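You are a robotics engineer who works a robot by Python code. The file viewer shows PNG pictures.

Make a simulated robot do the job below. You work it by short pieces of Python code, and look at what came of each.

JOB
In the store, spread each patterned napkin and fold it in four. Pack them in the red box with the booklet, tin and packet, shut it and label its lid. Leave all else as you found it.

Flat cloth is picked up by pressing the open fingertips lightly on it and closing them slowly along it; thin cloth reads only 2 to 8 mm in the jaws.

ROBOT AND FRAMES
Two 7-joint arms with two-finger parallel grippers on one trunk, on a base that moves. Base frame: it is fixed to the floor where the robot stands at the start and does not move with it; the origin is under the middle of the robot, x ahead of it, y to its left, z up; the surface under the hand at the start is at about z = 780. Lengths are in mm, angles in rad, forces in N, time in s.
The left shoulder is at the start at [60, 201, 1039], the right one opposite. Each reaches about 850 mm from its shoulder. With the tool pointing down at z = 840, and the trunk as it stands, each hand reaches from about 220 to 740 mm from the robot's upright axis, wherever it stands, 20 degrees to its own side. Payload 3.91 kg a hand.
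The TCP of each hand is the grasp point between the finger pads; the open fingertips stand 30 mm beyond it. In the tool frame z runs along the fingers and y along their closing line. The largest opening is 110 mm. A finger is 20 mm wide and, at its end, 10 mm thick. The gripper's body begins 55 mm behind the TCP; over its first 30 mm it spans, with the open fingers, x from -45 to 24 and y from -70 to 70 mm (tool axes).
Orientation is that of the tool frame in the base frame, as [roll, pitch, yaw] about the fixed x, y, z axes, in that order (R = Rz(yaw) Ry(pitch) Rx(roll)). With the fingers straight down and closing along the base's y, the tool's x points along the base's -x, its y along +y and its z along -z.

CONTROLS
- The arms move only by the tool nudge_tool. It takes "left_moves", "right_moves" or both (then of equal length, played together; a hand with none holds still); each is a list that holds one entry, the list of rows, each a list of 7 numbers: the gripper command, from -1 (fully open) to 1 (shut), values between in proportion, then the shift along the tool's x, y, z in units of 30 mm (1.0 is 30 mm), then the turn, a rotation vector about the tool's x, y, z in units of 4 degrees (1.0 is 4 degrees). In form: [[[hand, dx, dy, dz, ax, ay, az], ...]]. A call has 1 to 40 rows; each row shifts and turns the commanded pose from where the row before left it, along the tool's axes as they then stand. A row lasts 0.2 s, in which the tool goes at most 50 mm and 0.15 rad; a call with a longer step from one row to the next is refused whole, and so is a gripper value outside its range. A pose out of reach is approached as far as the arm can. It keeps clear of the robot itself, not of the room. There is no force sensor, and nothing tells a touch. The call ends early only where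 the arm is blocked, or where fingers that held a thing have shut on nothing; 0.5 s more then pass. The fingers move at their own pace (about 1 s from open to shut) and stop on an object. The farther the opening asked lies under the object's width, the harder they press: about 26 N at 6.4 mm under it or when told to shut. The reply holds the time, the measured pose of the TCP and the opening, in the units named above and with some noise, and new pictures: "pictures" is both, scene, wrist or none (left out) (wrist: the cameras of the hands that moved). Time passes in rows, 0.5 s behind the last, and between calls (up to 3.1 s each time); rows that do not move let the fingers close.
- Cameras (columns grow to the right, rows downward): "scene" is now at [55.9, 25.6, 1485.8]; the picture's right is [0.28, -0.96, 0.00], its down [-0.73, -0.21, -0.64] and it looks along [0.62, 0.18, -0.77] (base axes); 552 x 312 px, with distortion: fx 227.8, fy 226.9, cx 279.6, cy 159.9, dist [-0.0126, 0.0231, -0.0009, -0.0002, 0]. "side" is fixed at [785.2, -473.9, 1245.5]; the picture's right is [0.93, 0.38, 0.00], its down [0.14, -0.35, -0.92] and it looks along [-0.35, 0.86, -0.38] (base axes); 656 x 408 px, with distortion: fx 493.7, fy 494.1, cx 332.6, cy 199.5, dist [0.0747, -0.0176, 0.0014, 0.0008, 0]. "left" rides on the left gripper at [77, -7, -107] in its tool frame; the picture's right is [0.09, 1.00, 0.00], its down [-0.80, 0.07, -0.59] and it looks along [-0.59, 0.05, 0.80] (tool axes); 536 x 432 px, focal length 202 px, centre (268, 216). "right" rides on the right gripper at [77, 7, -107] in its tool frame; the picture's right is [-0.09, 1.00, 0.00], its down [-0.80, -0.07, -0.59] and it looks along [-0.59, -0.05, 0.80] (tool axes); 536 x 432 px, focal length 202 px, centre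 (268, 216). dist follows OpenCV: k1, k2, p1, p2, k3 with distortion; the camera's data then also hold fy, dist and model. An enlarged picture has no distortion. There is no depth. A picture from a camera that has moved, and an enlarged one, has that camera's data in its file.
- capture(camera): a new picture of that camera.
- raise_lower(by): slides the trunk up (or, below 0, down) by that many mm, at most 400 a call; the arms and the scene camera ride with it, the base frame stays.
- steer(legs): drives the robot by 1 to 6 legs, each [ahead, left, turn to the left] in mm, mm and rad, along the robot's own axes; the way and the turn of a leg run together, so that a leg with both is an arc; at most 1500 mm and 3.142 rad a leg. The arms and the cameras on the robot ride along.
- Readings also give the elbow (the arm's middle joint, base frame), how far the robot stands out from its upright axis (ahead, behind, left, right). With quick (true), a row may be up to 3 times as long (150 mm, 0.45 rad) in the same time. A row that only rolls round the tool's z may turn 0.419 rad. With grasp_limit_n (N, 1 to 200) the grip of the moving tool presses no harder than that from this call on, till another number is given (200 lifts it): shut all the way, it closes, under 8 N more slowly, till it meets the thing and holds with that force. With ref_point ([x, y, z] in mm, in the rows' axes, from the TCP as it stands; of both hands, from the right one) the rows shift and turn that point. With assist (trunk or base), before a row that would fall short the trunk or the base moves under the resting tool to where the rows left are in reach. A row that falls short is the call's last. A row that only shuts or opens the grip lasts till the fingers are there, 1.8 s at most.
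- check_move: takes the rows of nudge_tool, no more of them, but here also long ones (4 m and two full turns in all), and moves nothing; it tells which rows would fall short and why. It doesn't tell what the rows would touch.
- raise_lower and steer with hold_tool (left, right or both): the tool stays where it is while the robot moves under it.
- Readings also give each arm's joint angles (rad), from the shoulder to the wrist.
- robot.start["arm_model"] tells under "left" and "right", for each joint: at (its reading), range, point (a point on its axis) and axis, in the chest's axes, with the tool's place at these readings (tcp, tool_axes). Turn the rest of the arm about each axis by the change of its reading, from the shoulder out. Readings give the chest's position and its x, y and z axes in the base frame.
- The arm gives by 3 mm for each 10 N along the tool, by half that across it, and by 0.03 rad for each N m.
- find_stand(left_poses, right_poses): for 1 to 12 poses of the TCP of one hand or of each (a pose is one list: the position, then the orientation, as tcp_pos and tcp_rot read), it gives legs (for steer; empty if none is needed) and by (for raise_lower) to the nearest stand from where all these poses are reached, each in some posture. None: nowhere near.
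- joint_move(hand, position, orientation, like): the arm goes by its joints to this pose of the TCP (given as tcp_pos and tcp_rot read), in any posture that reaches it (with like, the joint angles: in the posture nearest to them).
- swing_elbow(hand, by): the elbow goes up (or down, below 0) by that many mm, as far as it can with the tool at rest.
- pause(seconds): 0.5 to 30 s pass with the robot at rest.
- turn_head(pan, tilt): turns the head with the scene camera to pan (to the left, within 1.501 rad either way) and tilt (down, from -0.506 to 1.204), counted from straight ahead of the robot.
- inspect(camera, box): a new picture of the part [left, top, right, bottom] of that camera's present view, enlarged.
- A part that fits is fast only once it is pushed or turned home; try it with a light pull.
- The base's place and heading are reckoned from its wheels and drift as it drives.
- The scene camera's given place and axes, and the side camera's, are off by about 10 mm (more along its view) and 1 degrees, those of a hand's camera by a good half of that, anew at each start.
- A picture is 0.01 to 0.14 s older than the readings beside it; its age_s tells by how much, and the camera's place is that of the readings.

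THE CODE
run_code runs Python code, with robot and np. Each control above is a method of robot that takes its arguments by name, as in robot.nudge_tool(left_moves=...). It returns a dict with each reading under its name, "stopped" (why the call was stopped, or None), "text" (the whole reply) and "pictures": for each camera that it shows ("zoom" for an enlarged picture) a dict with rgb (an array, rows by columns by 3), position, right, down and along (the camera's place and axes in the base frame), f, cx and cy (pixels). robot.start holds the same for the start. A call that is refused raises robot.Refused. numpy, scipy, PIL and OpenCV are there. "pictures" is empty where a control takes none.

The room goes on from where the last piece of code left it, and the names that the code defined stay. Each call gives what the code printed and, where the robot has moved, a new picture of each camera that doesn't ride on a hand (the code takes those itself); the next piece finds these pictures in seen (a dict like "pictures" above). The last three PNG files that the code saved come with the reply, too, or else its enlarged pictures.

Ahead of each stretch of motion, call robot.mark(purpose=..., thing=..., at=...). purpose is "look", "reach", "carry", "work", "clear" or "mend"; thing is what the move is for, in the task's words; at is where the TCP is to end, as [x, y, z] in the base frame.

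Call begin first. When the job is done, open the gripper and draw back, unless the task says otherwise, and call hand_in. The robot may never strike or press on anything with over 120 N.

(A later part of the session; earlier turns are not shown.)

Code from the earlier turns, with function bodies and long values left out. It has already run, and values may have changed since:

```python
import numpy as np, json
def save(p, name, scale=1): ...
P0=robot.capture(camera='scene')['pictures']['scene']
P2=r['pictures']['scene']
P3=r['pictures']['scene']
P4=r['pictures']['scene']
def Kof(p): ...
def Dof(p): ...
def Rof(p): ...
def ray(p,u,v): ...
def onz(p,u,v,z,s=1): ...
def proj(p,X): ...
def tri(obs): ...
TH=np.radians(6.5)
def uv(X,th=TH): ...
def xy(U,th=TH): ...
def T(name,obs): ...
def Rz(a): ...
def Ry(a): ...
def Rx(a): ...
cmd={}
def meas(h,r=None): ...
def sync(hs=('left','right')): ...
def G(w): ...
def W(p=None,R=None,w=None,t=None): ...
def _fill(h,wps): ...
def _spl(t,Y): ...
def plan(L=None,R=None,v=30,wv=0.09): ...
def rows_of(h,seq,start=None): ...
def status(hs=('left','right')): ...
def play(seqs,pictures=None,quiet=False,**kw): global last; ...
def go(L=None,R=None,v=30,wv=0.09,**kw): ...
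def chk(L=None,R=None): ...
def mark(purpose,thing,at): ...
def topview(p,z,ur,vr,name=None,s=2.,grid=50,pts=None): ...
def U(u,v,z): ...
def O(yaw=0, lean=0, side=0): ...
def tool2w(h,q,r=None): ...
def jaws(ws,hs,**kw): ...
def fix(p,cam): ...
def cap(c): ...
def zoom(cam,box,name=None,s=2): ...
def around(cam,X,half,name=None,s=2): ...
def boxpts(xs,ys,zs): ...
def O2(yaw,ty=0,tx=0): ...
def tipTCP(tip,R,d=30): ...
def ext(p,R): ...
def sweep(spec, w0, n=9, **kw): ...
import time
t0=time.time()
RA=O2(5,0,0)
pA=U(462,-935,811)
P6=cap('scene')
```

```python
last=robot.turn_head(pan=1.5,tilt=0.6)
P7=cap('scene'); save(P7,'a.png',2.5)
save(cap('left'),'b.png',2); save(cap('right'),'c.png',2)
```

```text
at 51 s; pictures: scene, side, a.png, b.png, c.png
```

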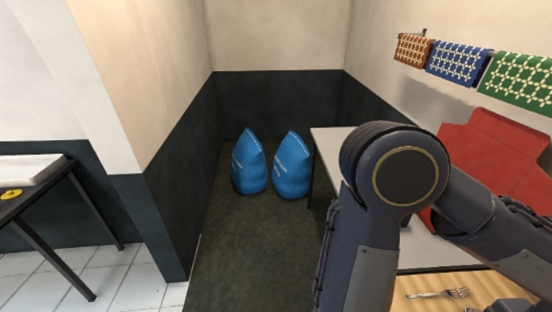

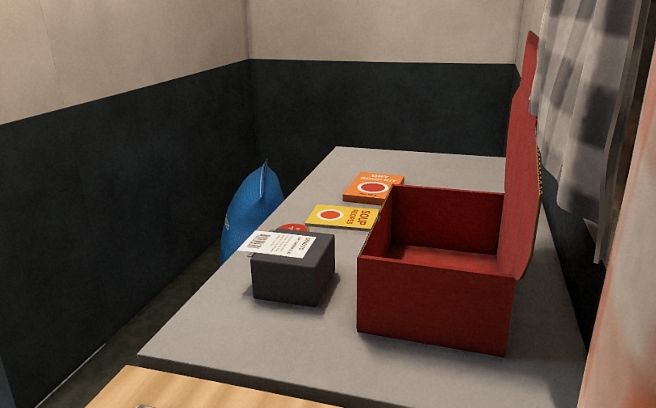

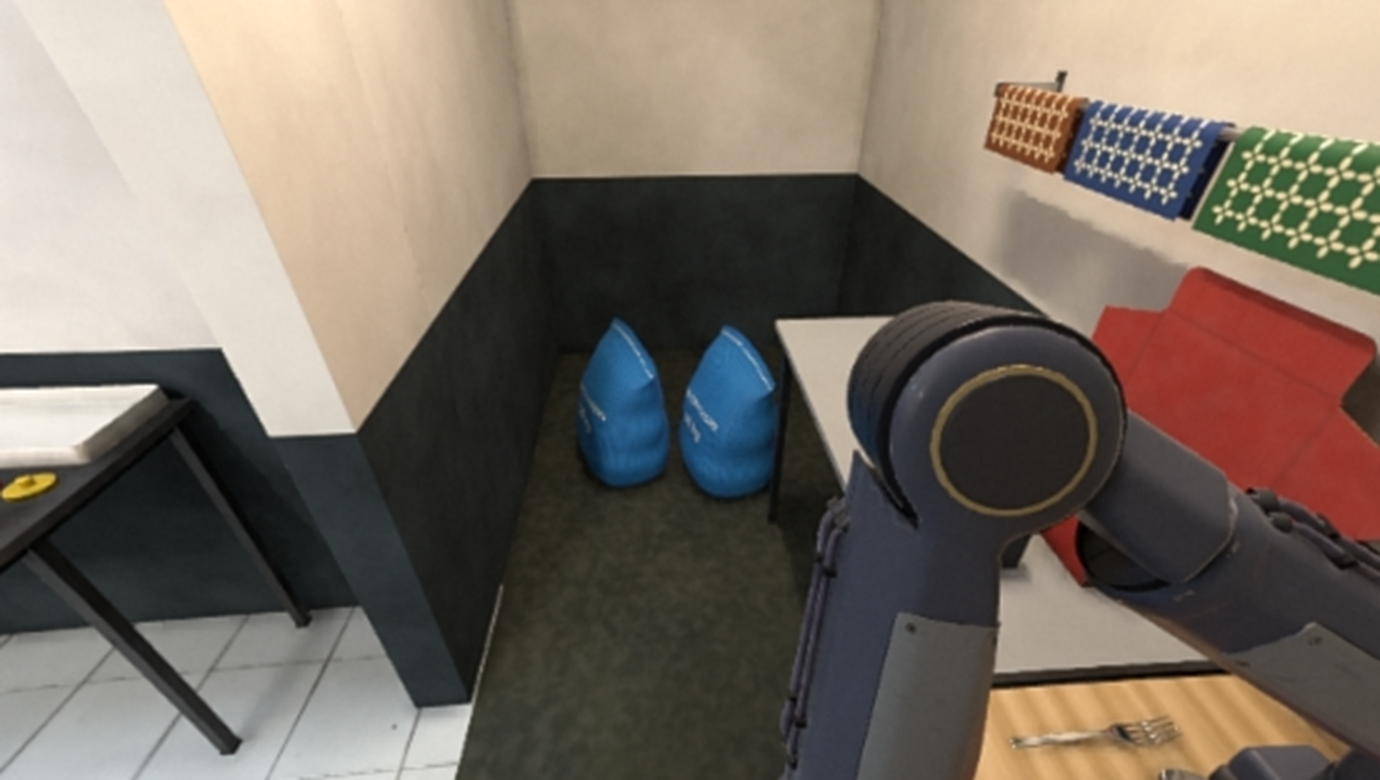

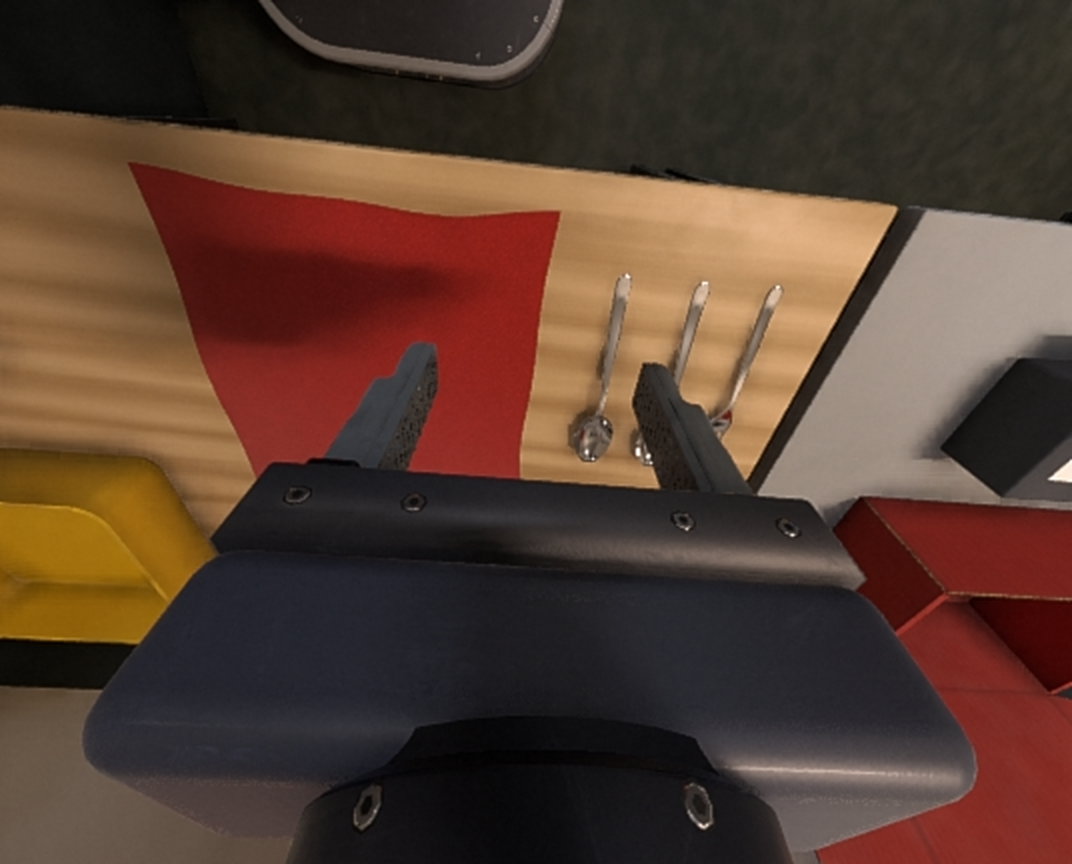

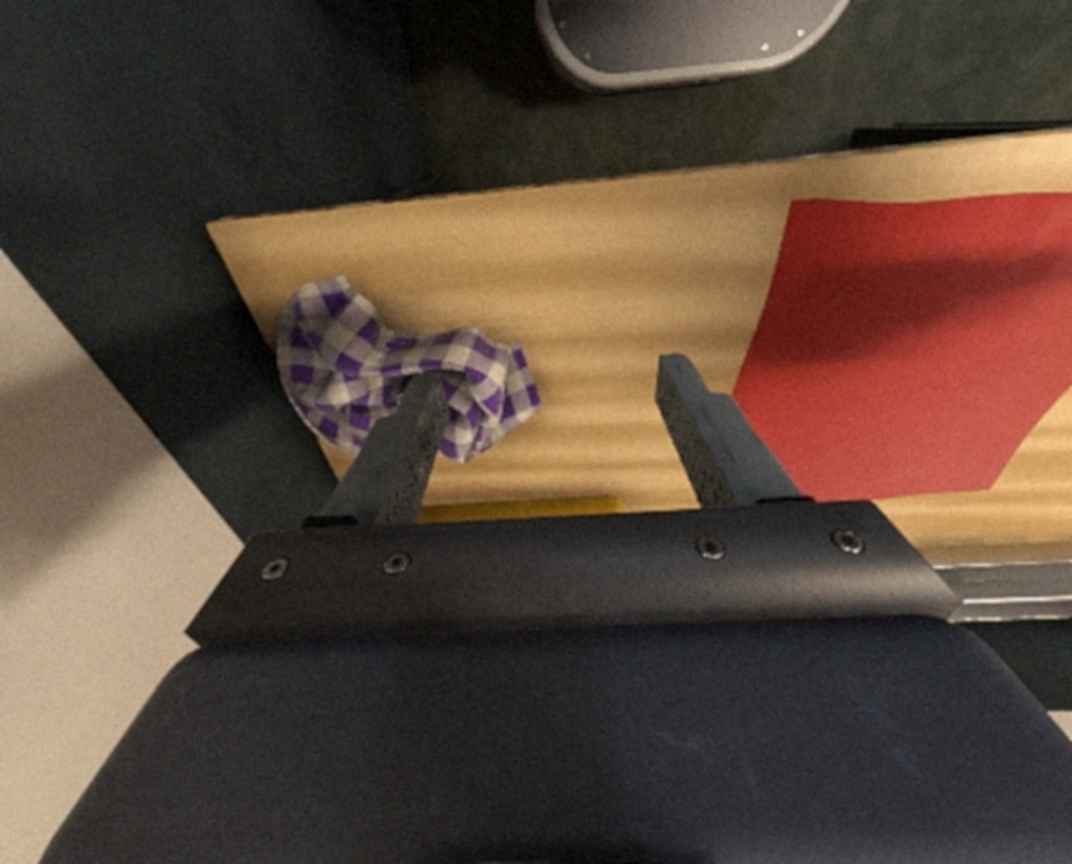

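```python
print('jamb L',uv(onz(P7,470,700,0,2.5)),uv(onz(P7,415,707,0,2.5)),'leg',uv(onz(P7,230,752,0,2.5)),uv(onz(P7,303,625,0,2.5)))
for q in [(1057,778),(1378,310)]:
    o,d=ray(P4,q[0]/2.5,q[1]/2.5); o=uv(o); d=uv(d); print('jamb R',o+d*(-530-o[0])/d[0])
def base():
    x,y,h=last['robot x, y, heading']; return np.r_[uv([x,y]),np.degrees(h-TH)]
def leg_to(u,v,hd,frm=None):
    b=base() if frm is None else np.array(frm,float); phi=np.radians(hd-b[2]); d=np.array([u,v])-b[:2]; a=np.radians(b[2])+phi/2
    k=1. if abs(phi)<1e-4 else (phi/2)/np.sin(phi/2)
    return [float(k*(np.cos(a)*d[0]+np.sin(a)*d[1])),float(k*(-np.sin(a)*d[0]+np.cos(a)*d[1])),float(phi)]
def drive(*targets,**kw):
    global last
    legs=[];frm=None
    for t in targets: legs.append(leg_to(*t,frm=frm)); frm=t
    last=robot.steer(legs=legs,**kw); sync(); print('stopped',last['stopped'],'base',base(),'t',last['time_s'],last['stands out'])
print(base(),last['stands out'],leg_to(-150,-280,90))
mark('look','patterned napkins',U(-150,100,1000))
drive((-150,-280,90))
P8=cap('scene'); save(P8,'a.png',2.5)
```

```text
jamb L [-578.4  347.4    0. ] [-717.5  340.9    0. ] leg [-1128.1   272.6    -0. ] [-1129.5   619.2     0. ]
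jamb R [-530.  -613.5  536.3]
jamb R [-530.  -610.2 1327.8]
[ -10.1 -595.1   -0.7] [420.0, 290.0, 380.0, 370.0] [135.61347779298873, 358.77741583967776, 1.583242728174528]
stopped None base [-149.2 -283.5   90.3] t 54.7 [420.0, 290.0, 380.0, 370.0]
at 55 s; pictures: scene, side, a.png
```

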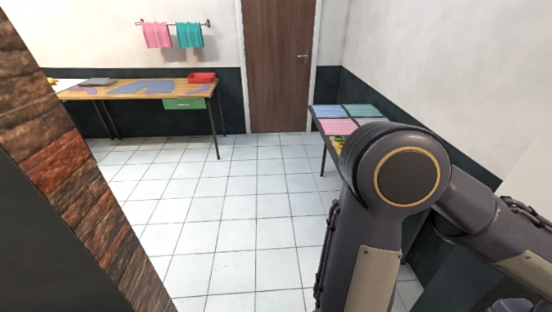

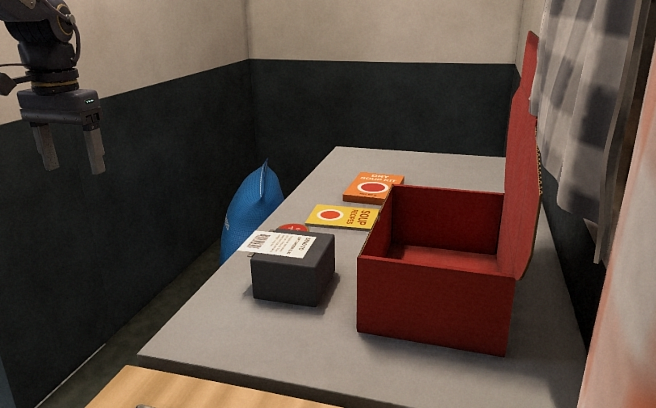

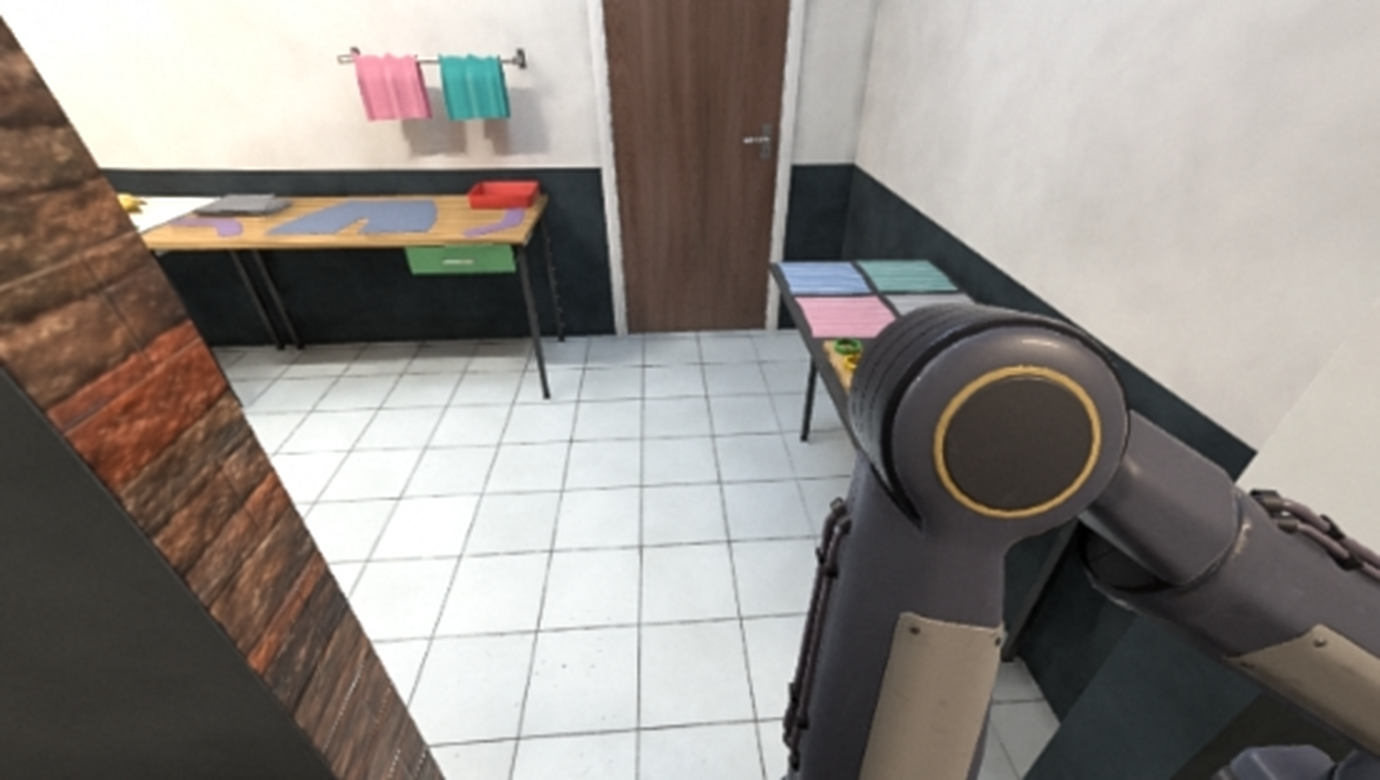

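```python
Z9=zoom('scene',[298,95,398,155],'a.png',2.4)
Z10=zoom('scene',[40,60,230,125],'b.png',2.4)
for q in [(778,264),(925,262),(800,298),(812,336),(880,296),(847,345)]: print(uv(onz(P8,*q,780,2.5)))
print('floor',uv(onz(P8,803,440,0,2.5)),uv(onz(P8,547,398,0,2.5)),uv(onz(P8,620,335,0,2.5)))
```

```text
[-2150.2    90.4   780. ]
[-2134.9   612.9   780. ]
[-1860.3   107.3   780. ]
[-1610.6    87.7   780. ]
[-1858.7   359.1   780. ]
[-1554.2   168.9   780. ]
floor [-2128.2   254.2     0. ] [-2524.6  -886.9     0. ] [-3143.3  -574.5     0. ]
at 55 s; pictures: a.png, b.png
```

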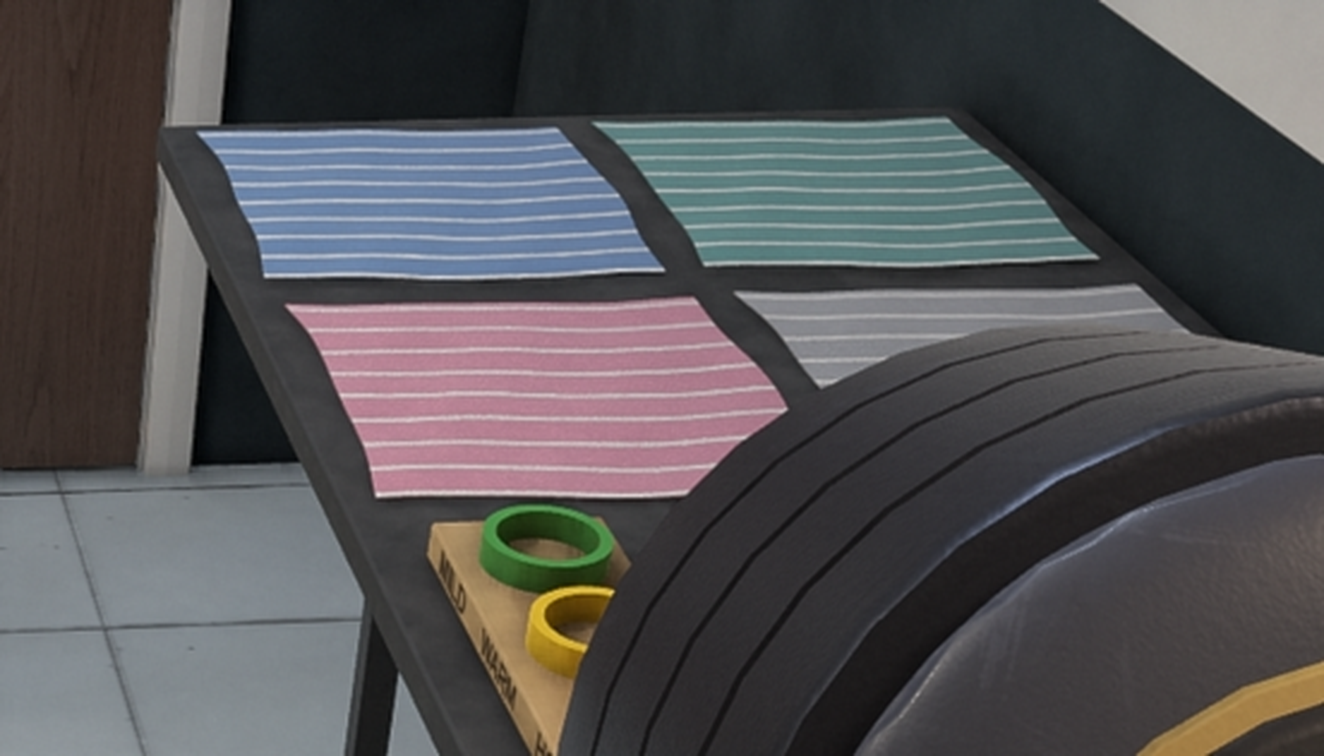

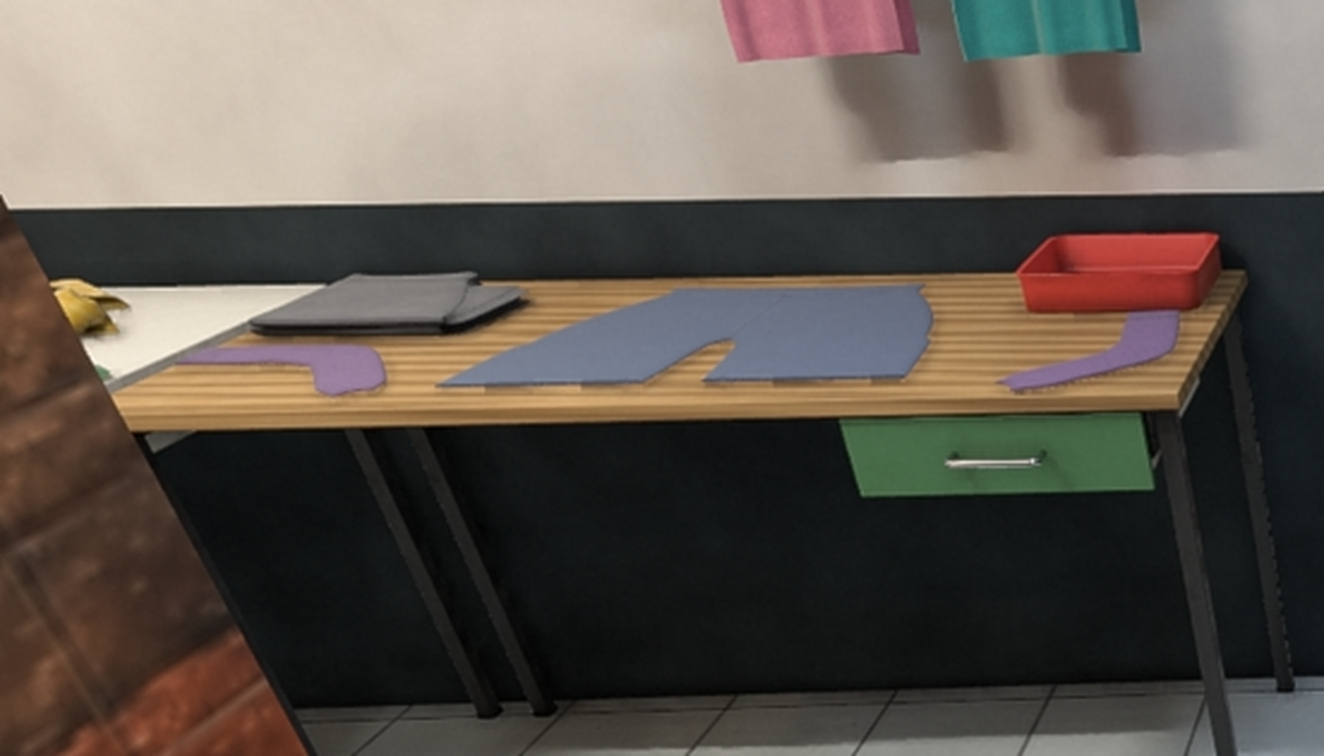

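```python
mark('look','patterned napkins',U(-880,-133,1000))
drive((-170,-135,180),(-520,-135,180))
last=robot.turn_head(pan=0.72,tilt=0.3)
P9=cap('scene'); save(P9,'a.png',2.5)
```

```text
stopped None base [-510.7 -138.3 -179.2] t 60.6 [420.0, 290.0, 380.0, 380.0]
at 62 s; pictures: scene, side, a.png
```

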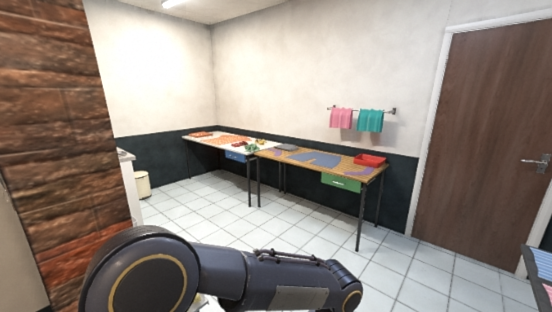

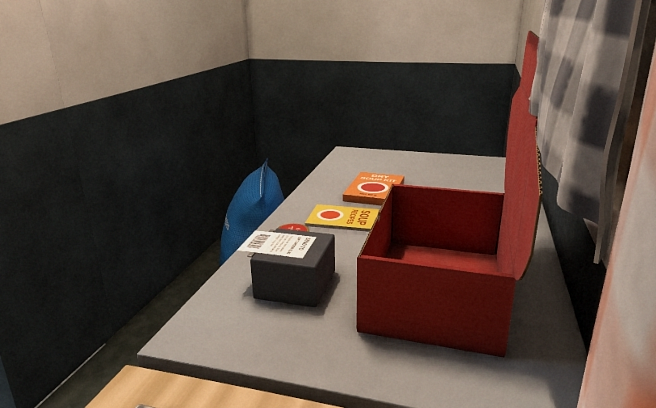

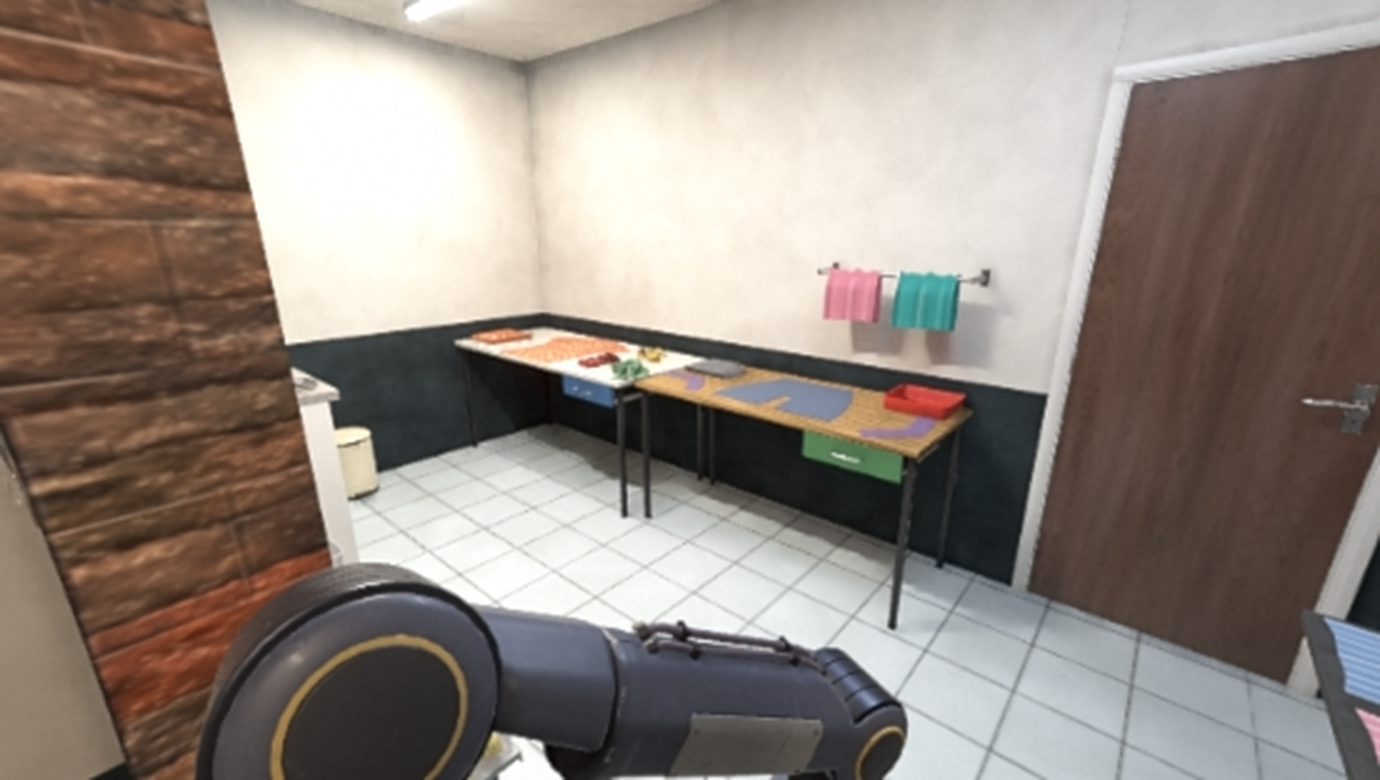

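```python
Z9=zoom('scene',[180,115,282,170],'a.png',2.4)
Z10=zoom('scene',[225,125,285,160],'b.png',2.4)
print('floor',[uv(onz(P9,*q,0,2.5)).round() for q in [(625,516),(475,446),(552,424),(893,627),(355,497)]])
```

```text
floor [array([-2380., -2408.,     0.]), array([-2337., -4019.,     0.]), array([-2991., -4012.,     0.]), array([-2495.,  -913.,     0.]), array([-1461., -3772.,     0.])]
at 62 s; pictures: a.png, b.png
```

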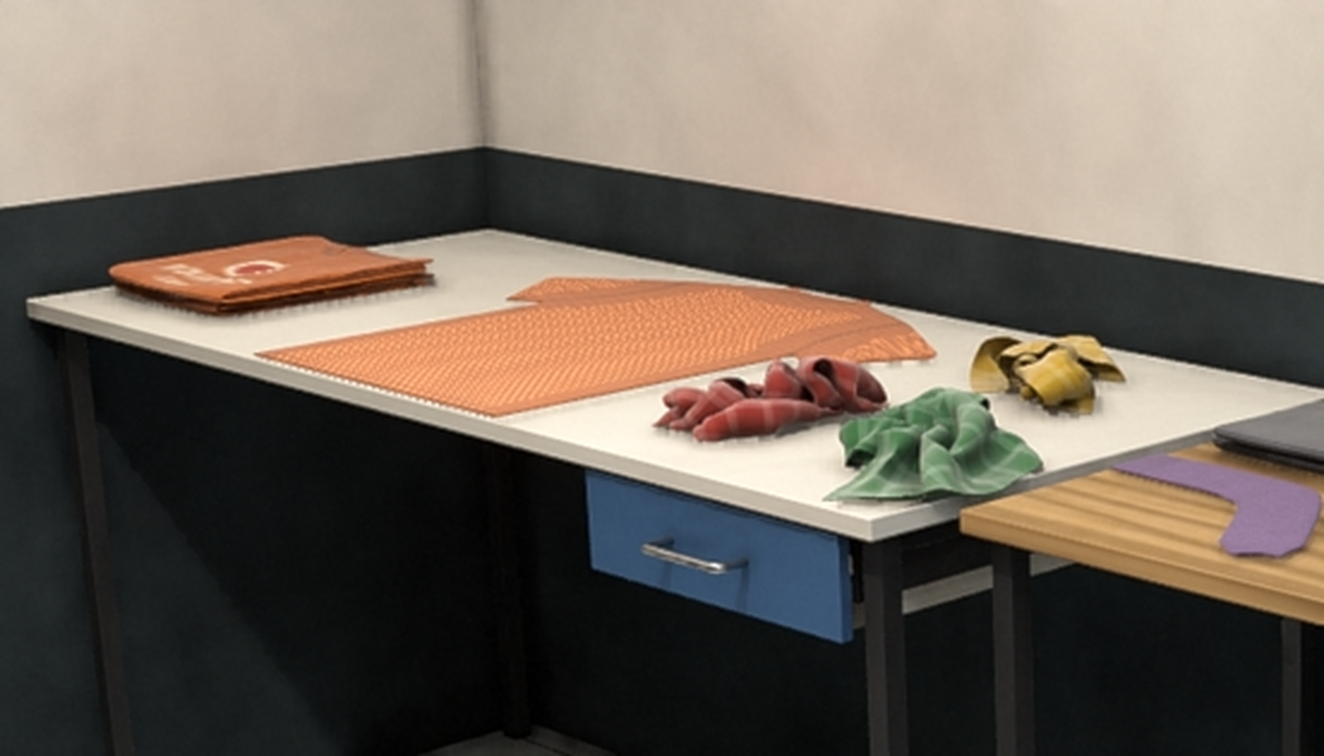

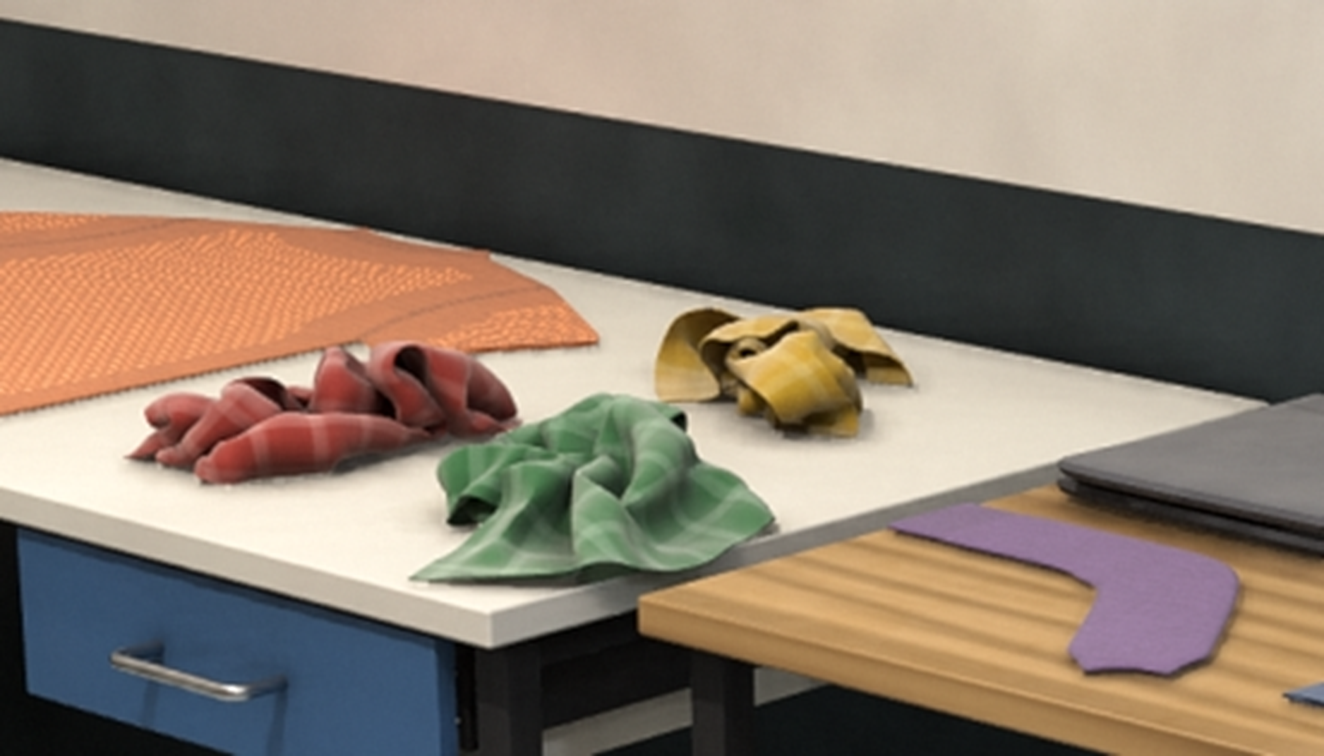

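```python
def base():
    x,y,h=last['robot x, y, heading']; return np.r_[uv([x,y]),np.degrees(h-TH)]
def leg_to(u,v,hd,frm=None):
    b=base() if frm is None else np.array(frm,float); phi=np.radians((hd-b[2]+180)%360-180); d=np.array([u,v])-b[:2]; a=np.radians(b[2])+phi/2
    k=1. if abs(phi)<1e-4 else (phi/2)/np.sin(phi/2)
    return [float(k*(np.cos(a)*d[0]+np.sin(a)*d[1])),float(k*(-np.sin(a)*d[0]+np.cos(a)*d[1])),float(phi)]
mark('look','patterned napkins',U(-1150,-150,1000))
drive((-800,-150,180))
last=robot.turn_head(pan=1.35,tilt=0.35)
P10=cap('scene'); save(P10,'a.png',2.5)
save(cap('left'),'b.png',2); save(cap('right'),'c.png',2)
```

```text
stopped None base [-793.3 -153.3 -180.6] t 64.5 [420.0, 290.0, 380.0, 370.0]
at 66 s; pictures: scene, side, a.png, b.png, c.png
```

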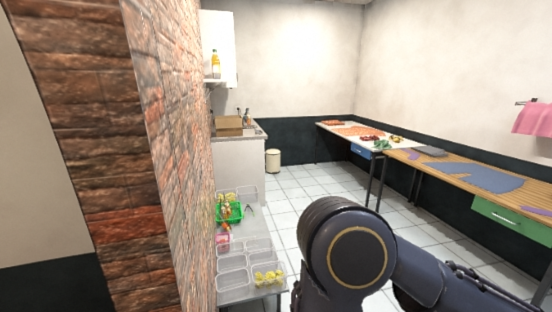

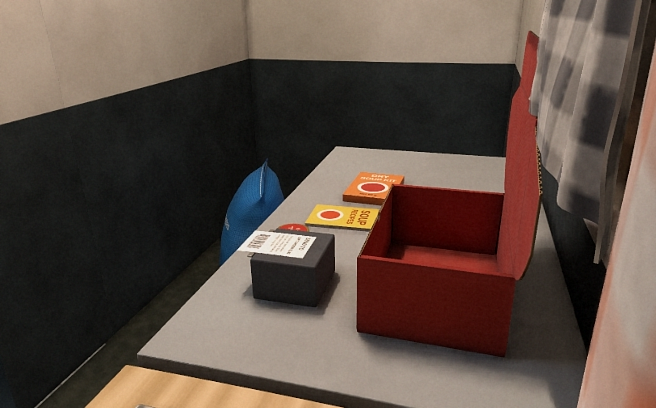

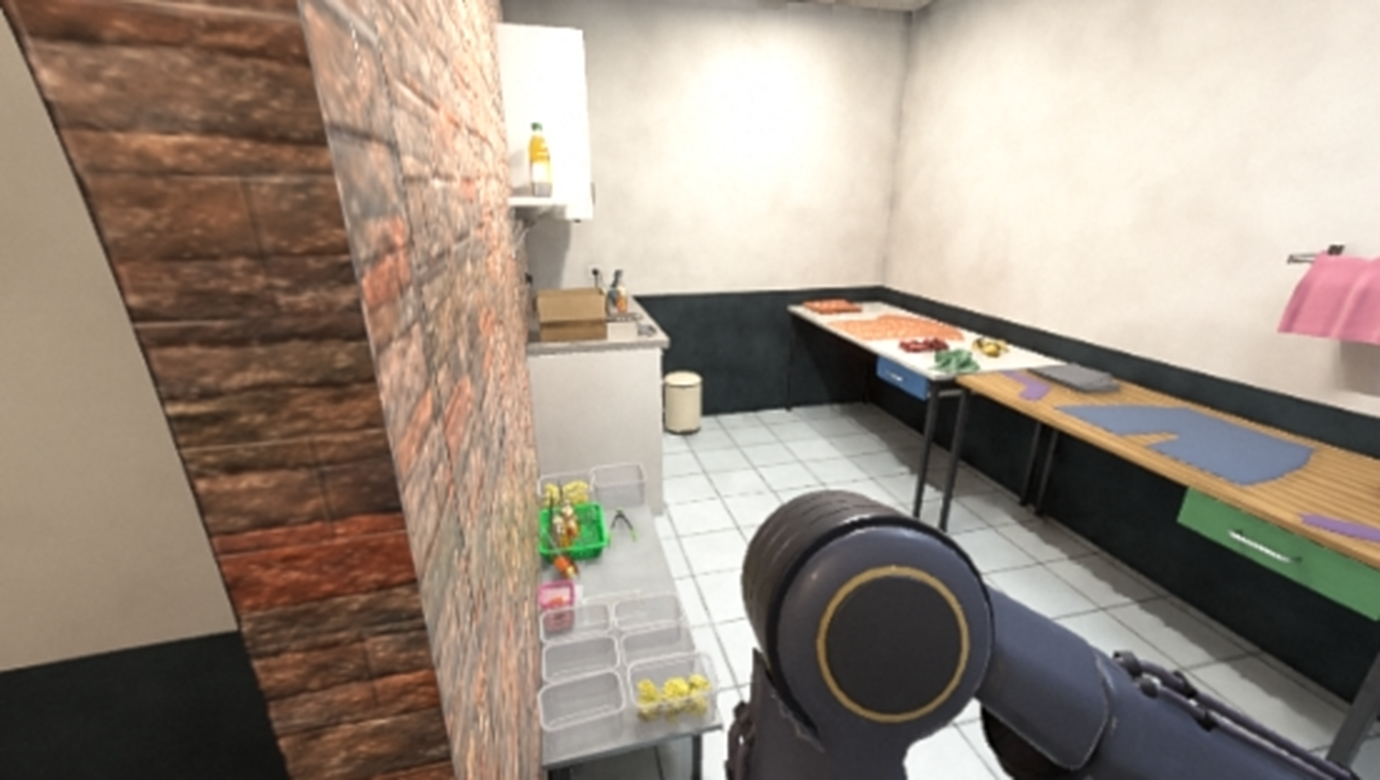

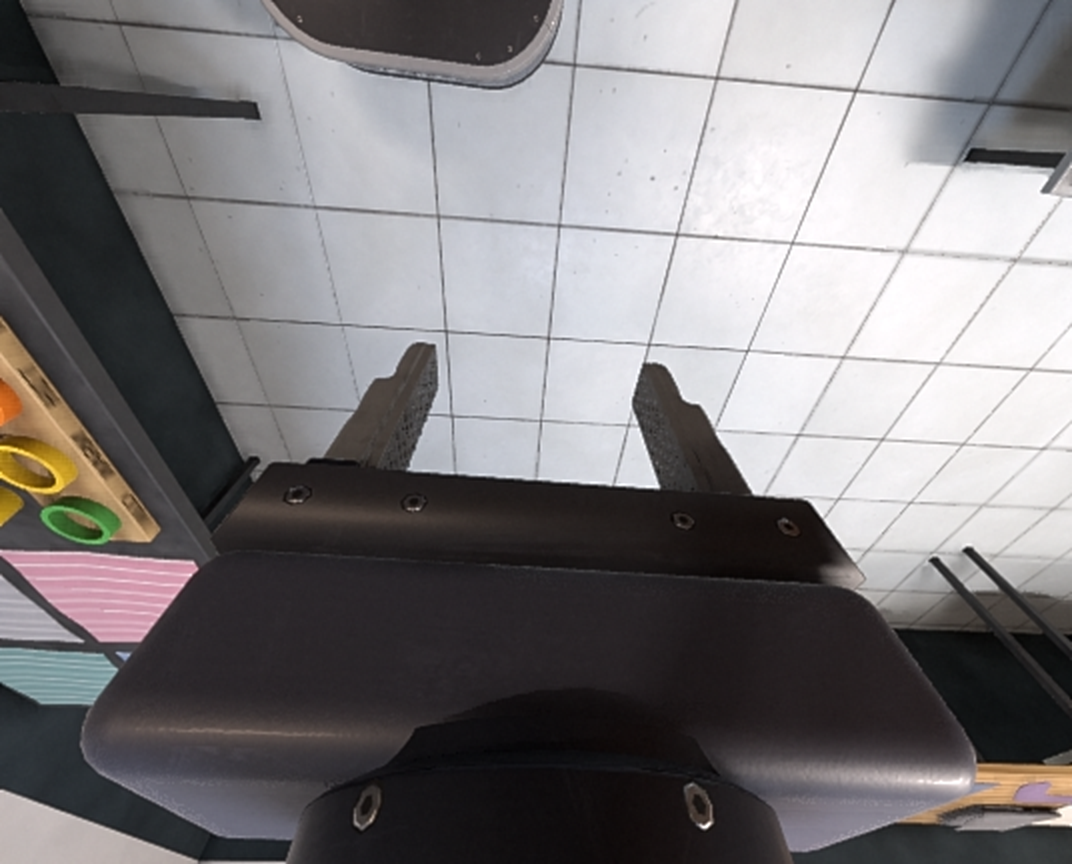

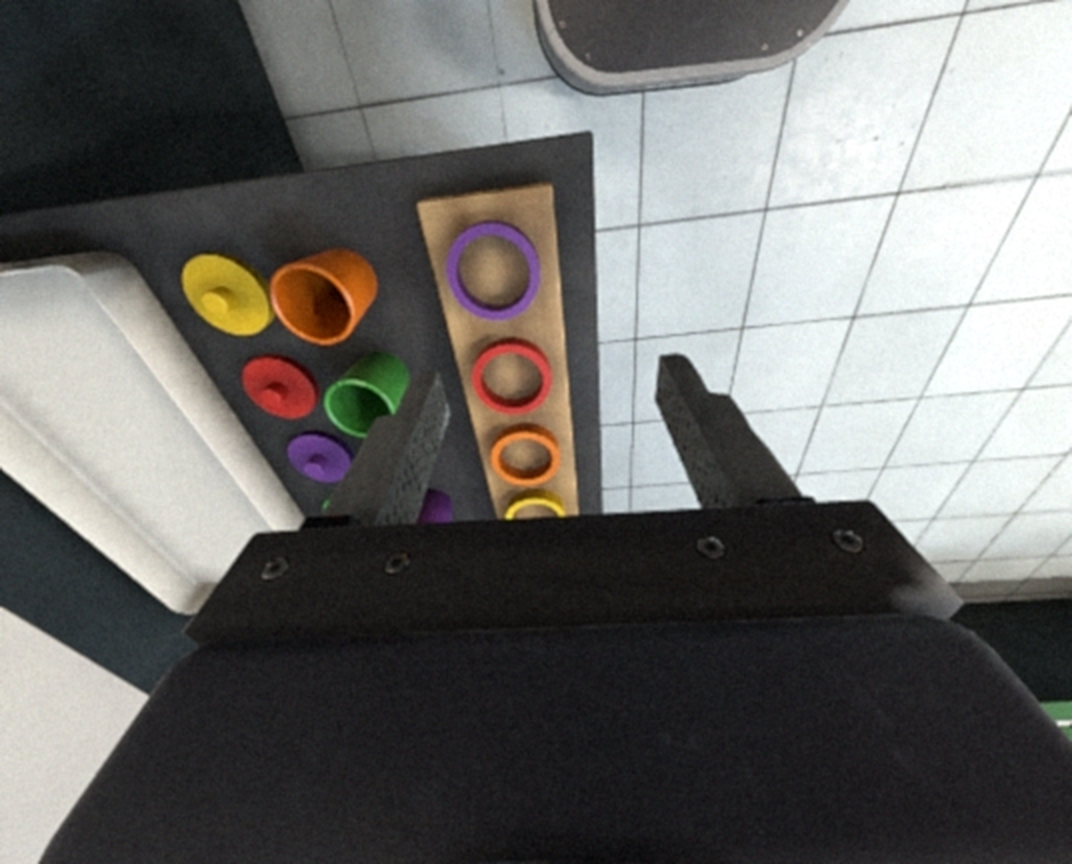

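```python
T('green BR',[(P0,813,62,2.5),(P2,1143,494,2.5),(P6,208,384,2.5)])
T('green BL',[(P0,566,46,2.5),(P2,879,432,2.5),(P7,1193,228,2.5)])
T('green TR',[(P2,1184,369,2.5),(P6,172,279,2.5)])
T('blue BR',[(P0,538,41,2.5),(P2,854,423,2.5),(P7,1172,219,2.5)])
T('blue BL',[(P2,690,385,2.5),(P7,1063,176,2.5)])
T('brown BL',[(P2,560,354,2.5),(P7,985,148,2.5),(P3,850,250,2)])
T('brown BR',[(P2,675,380,2.5),(P7,1054,171,2.5),(P3,985,301,2)])
mark('look','patterned napkins',U(200,350,1000))
t0=time.time(); s0=last['time_s']
drive((-160,-135,180),(-140,-60,90),(-120,330,0))
print('wall',time.time()-t0,'sim',last['time_s']-s0)
last=robot.turn_head(pan=0.15,tilt=0.65)
P11=cap('scene'); save(P11,'a.png',2.5)
save(cap('left'),'b.png',2); save(cap('right'),'c.png',2)
```

```text
green BR [ 725.5   93.9 1253.7] uv [ 731.5   11.2 1253.7] [3.0, 3.8, 1.1]
green BL [ 728.9  379.5 1240. ] uv [ 767.2  294.5 1240. ] [5.9, 6.8, 2.8]
green TR [ 731.1   91.6 1382.7] uv [ 736.8    8.3 1382.7] [2.0, 2.0]
blue BR [ 717.8  410.2 1245.8] uv [ 759.6  326.4 1245.8] [4.8, 4.8, 1.3]
blue BL [ 689.   688.6 1243.2] uv [ 762.5  606.1 1243.2] [4.6, 4.6]
brown BL [ 654.8  994.8 1241.8] uv [ 763.2  914.2 1241.8] [9.7, 3.6, 6.2]
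brown BR [ 677.9  707.3 1248.1] uv [ 753.6  626.  1248.1] [5.6, 5.4, 3.7]
stopped None base [-134.7  329.4   -0.7] t 77.1 [420.0, 290.0, 380.0, 370.0]
wall 17.616934537887573 sim 11.199999999999989
at 79 s; pictures: scene, side, a.png, b.png, c.png
```

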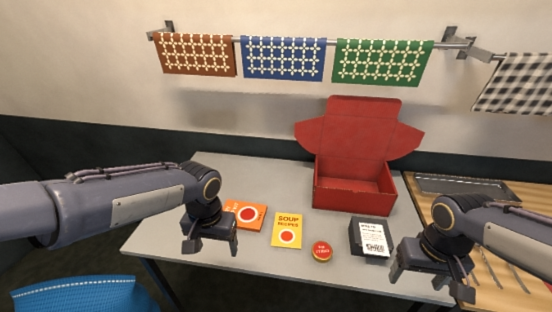

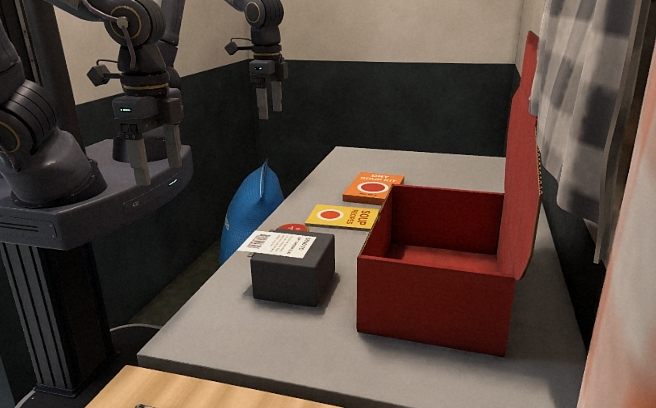

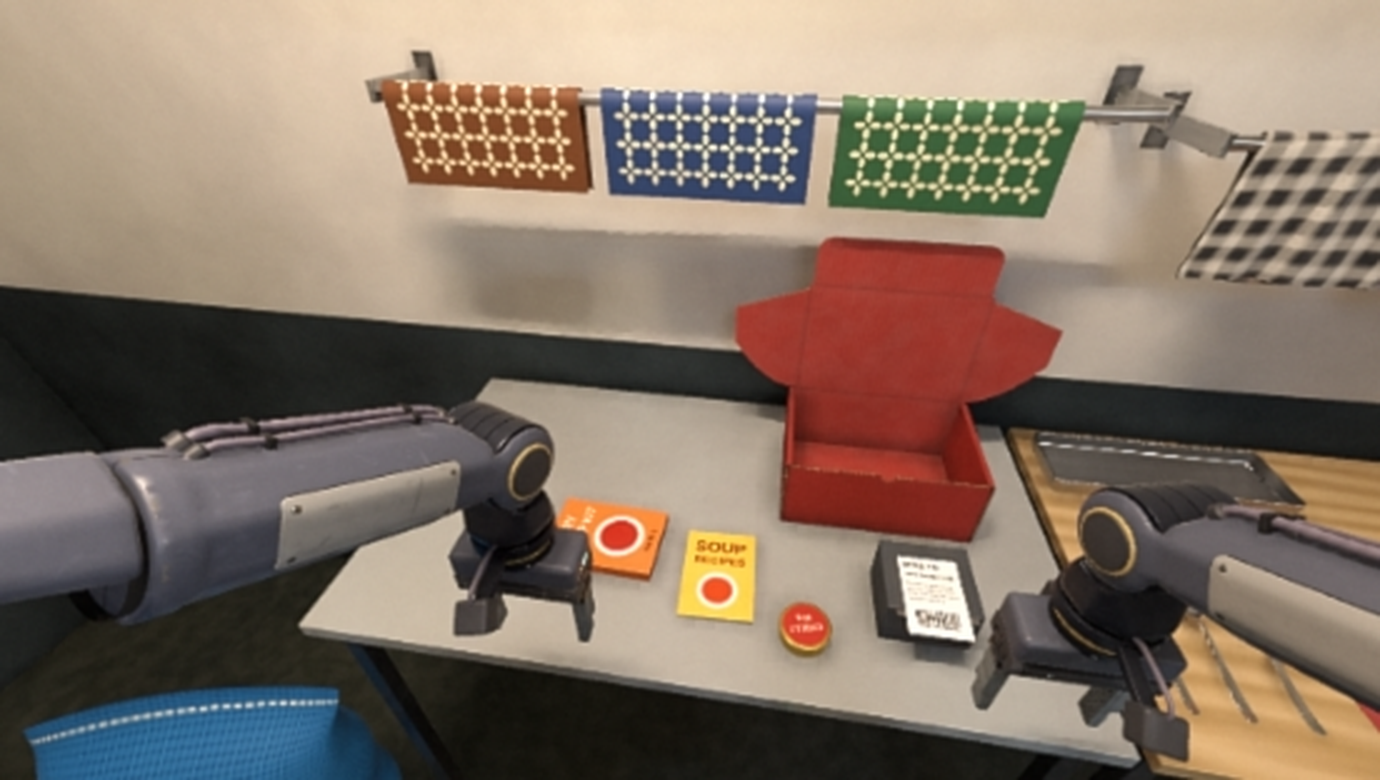

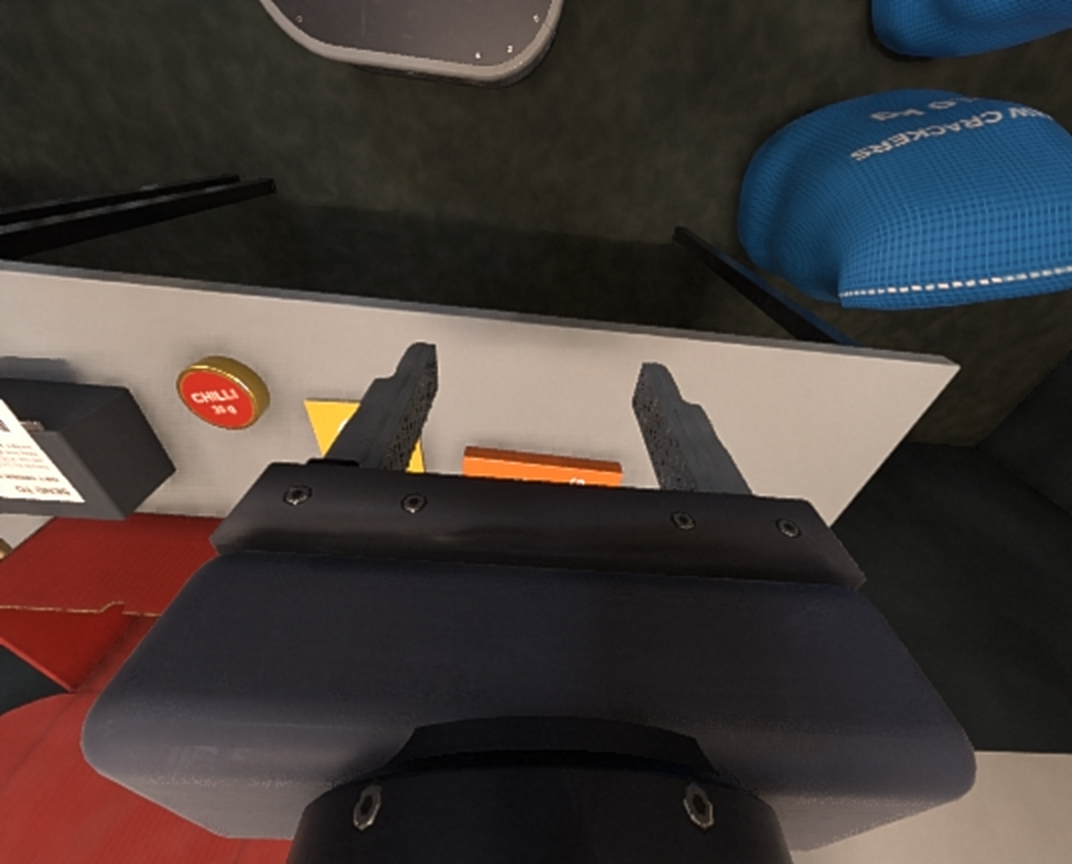

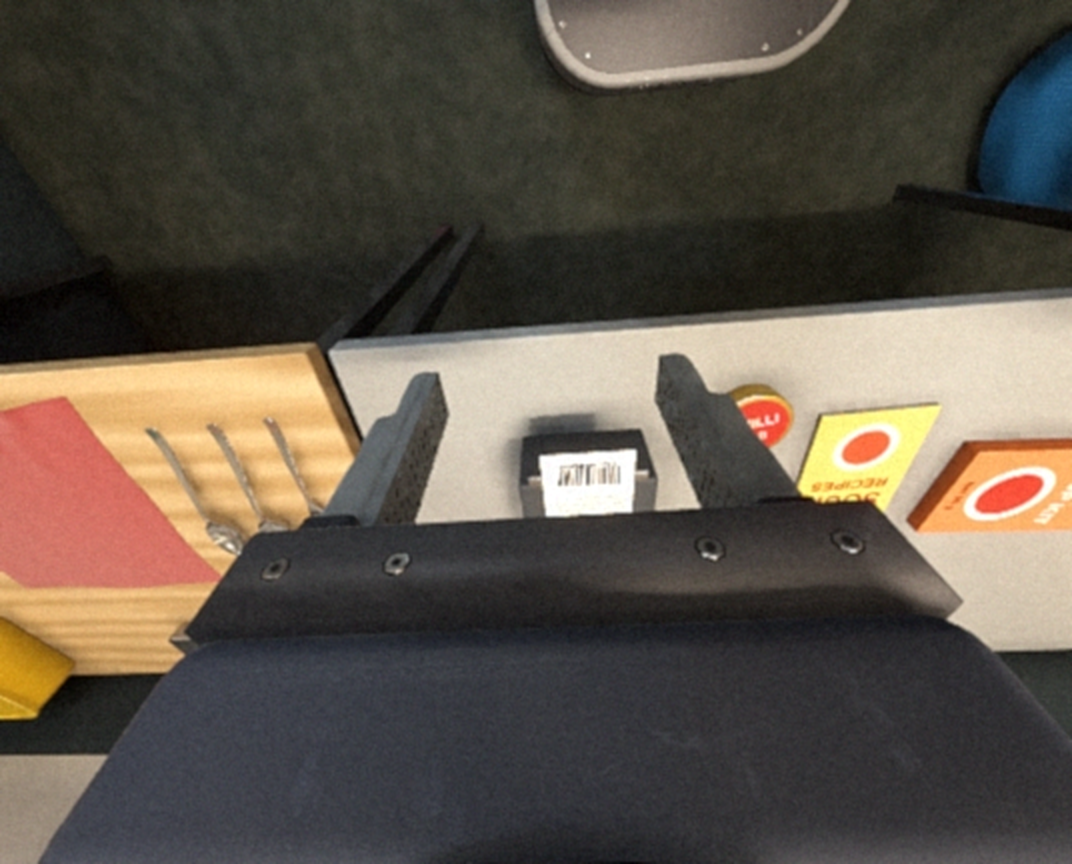

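```python
Z12=zoom('scene',[150,25,250,85],'a.png',2.4)
Z13=zoom('scene',[235,28,335,88],'b.png',2.4)
Z14=zoom('scene',[328,30,440,92],'c.png',2.4)
```

```text
at 79 s; pictures: a.png, b.png, c.png
```

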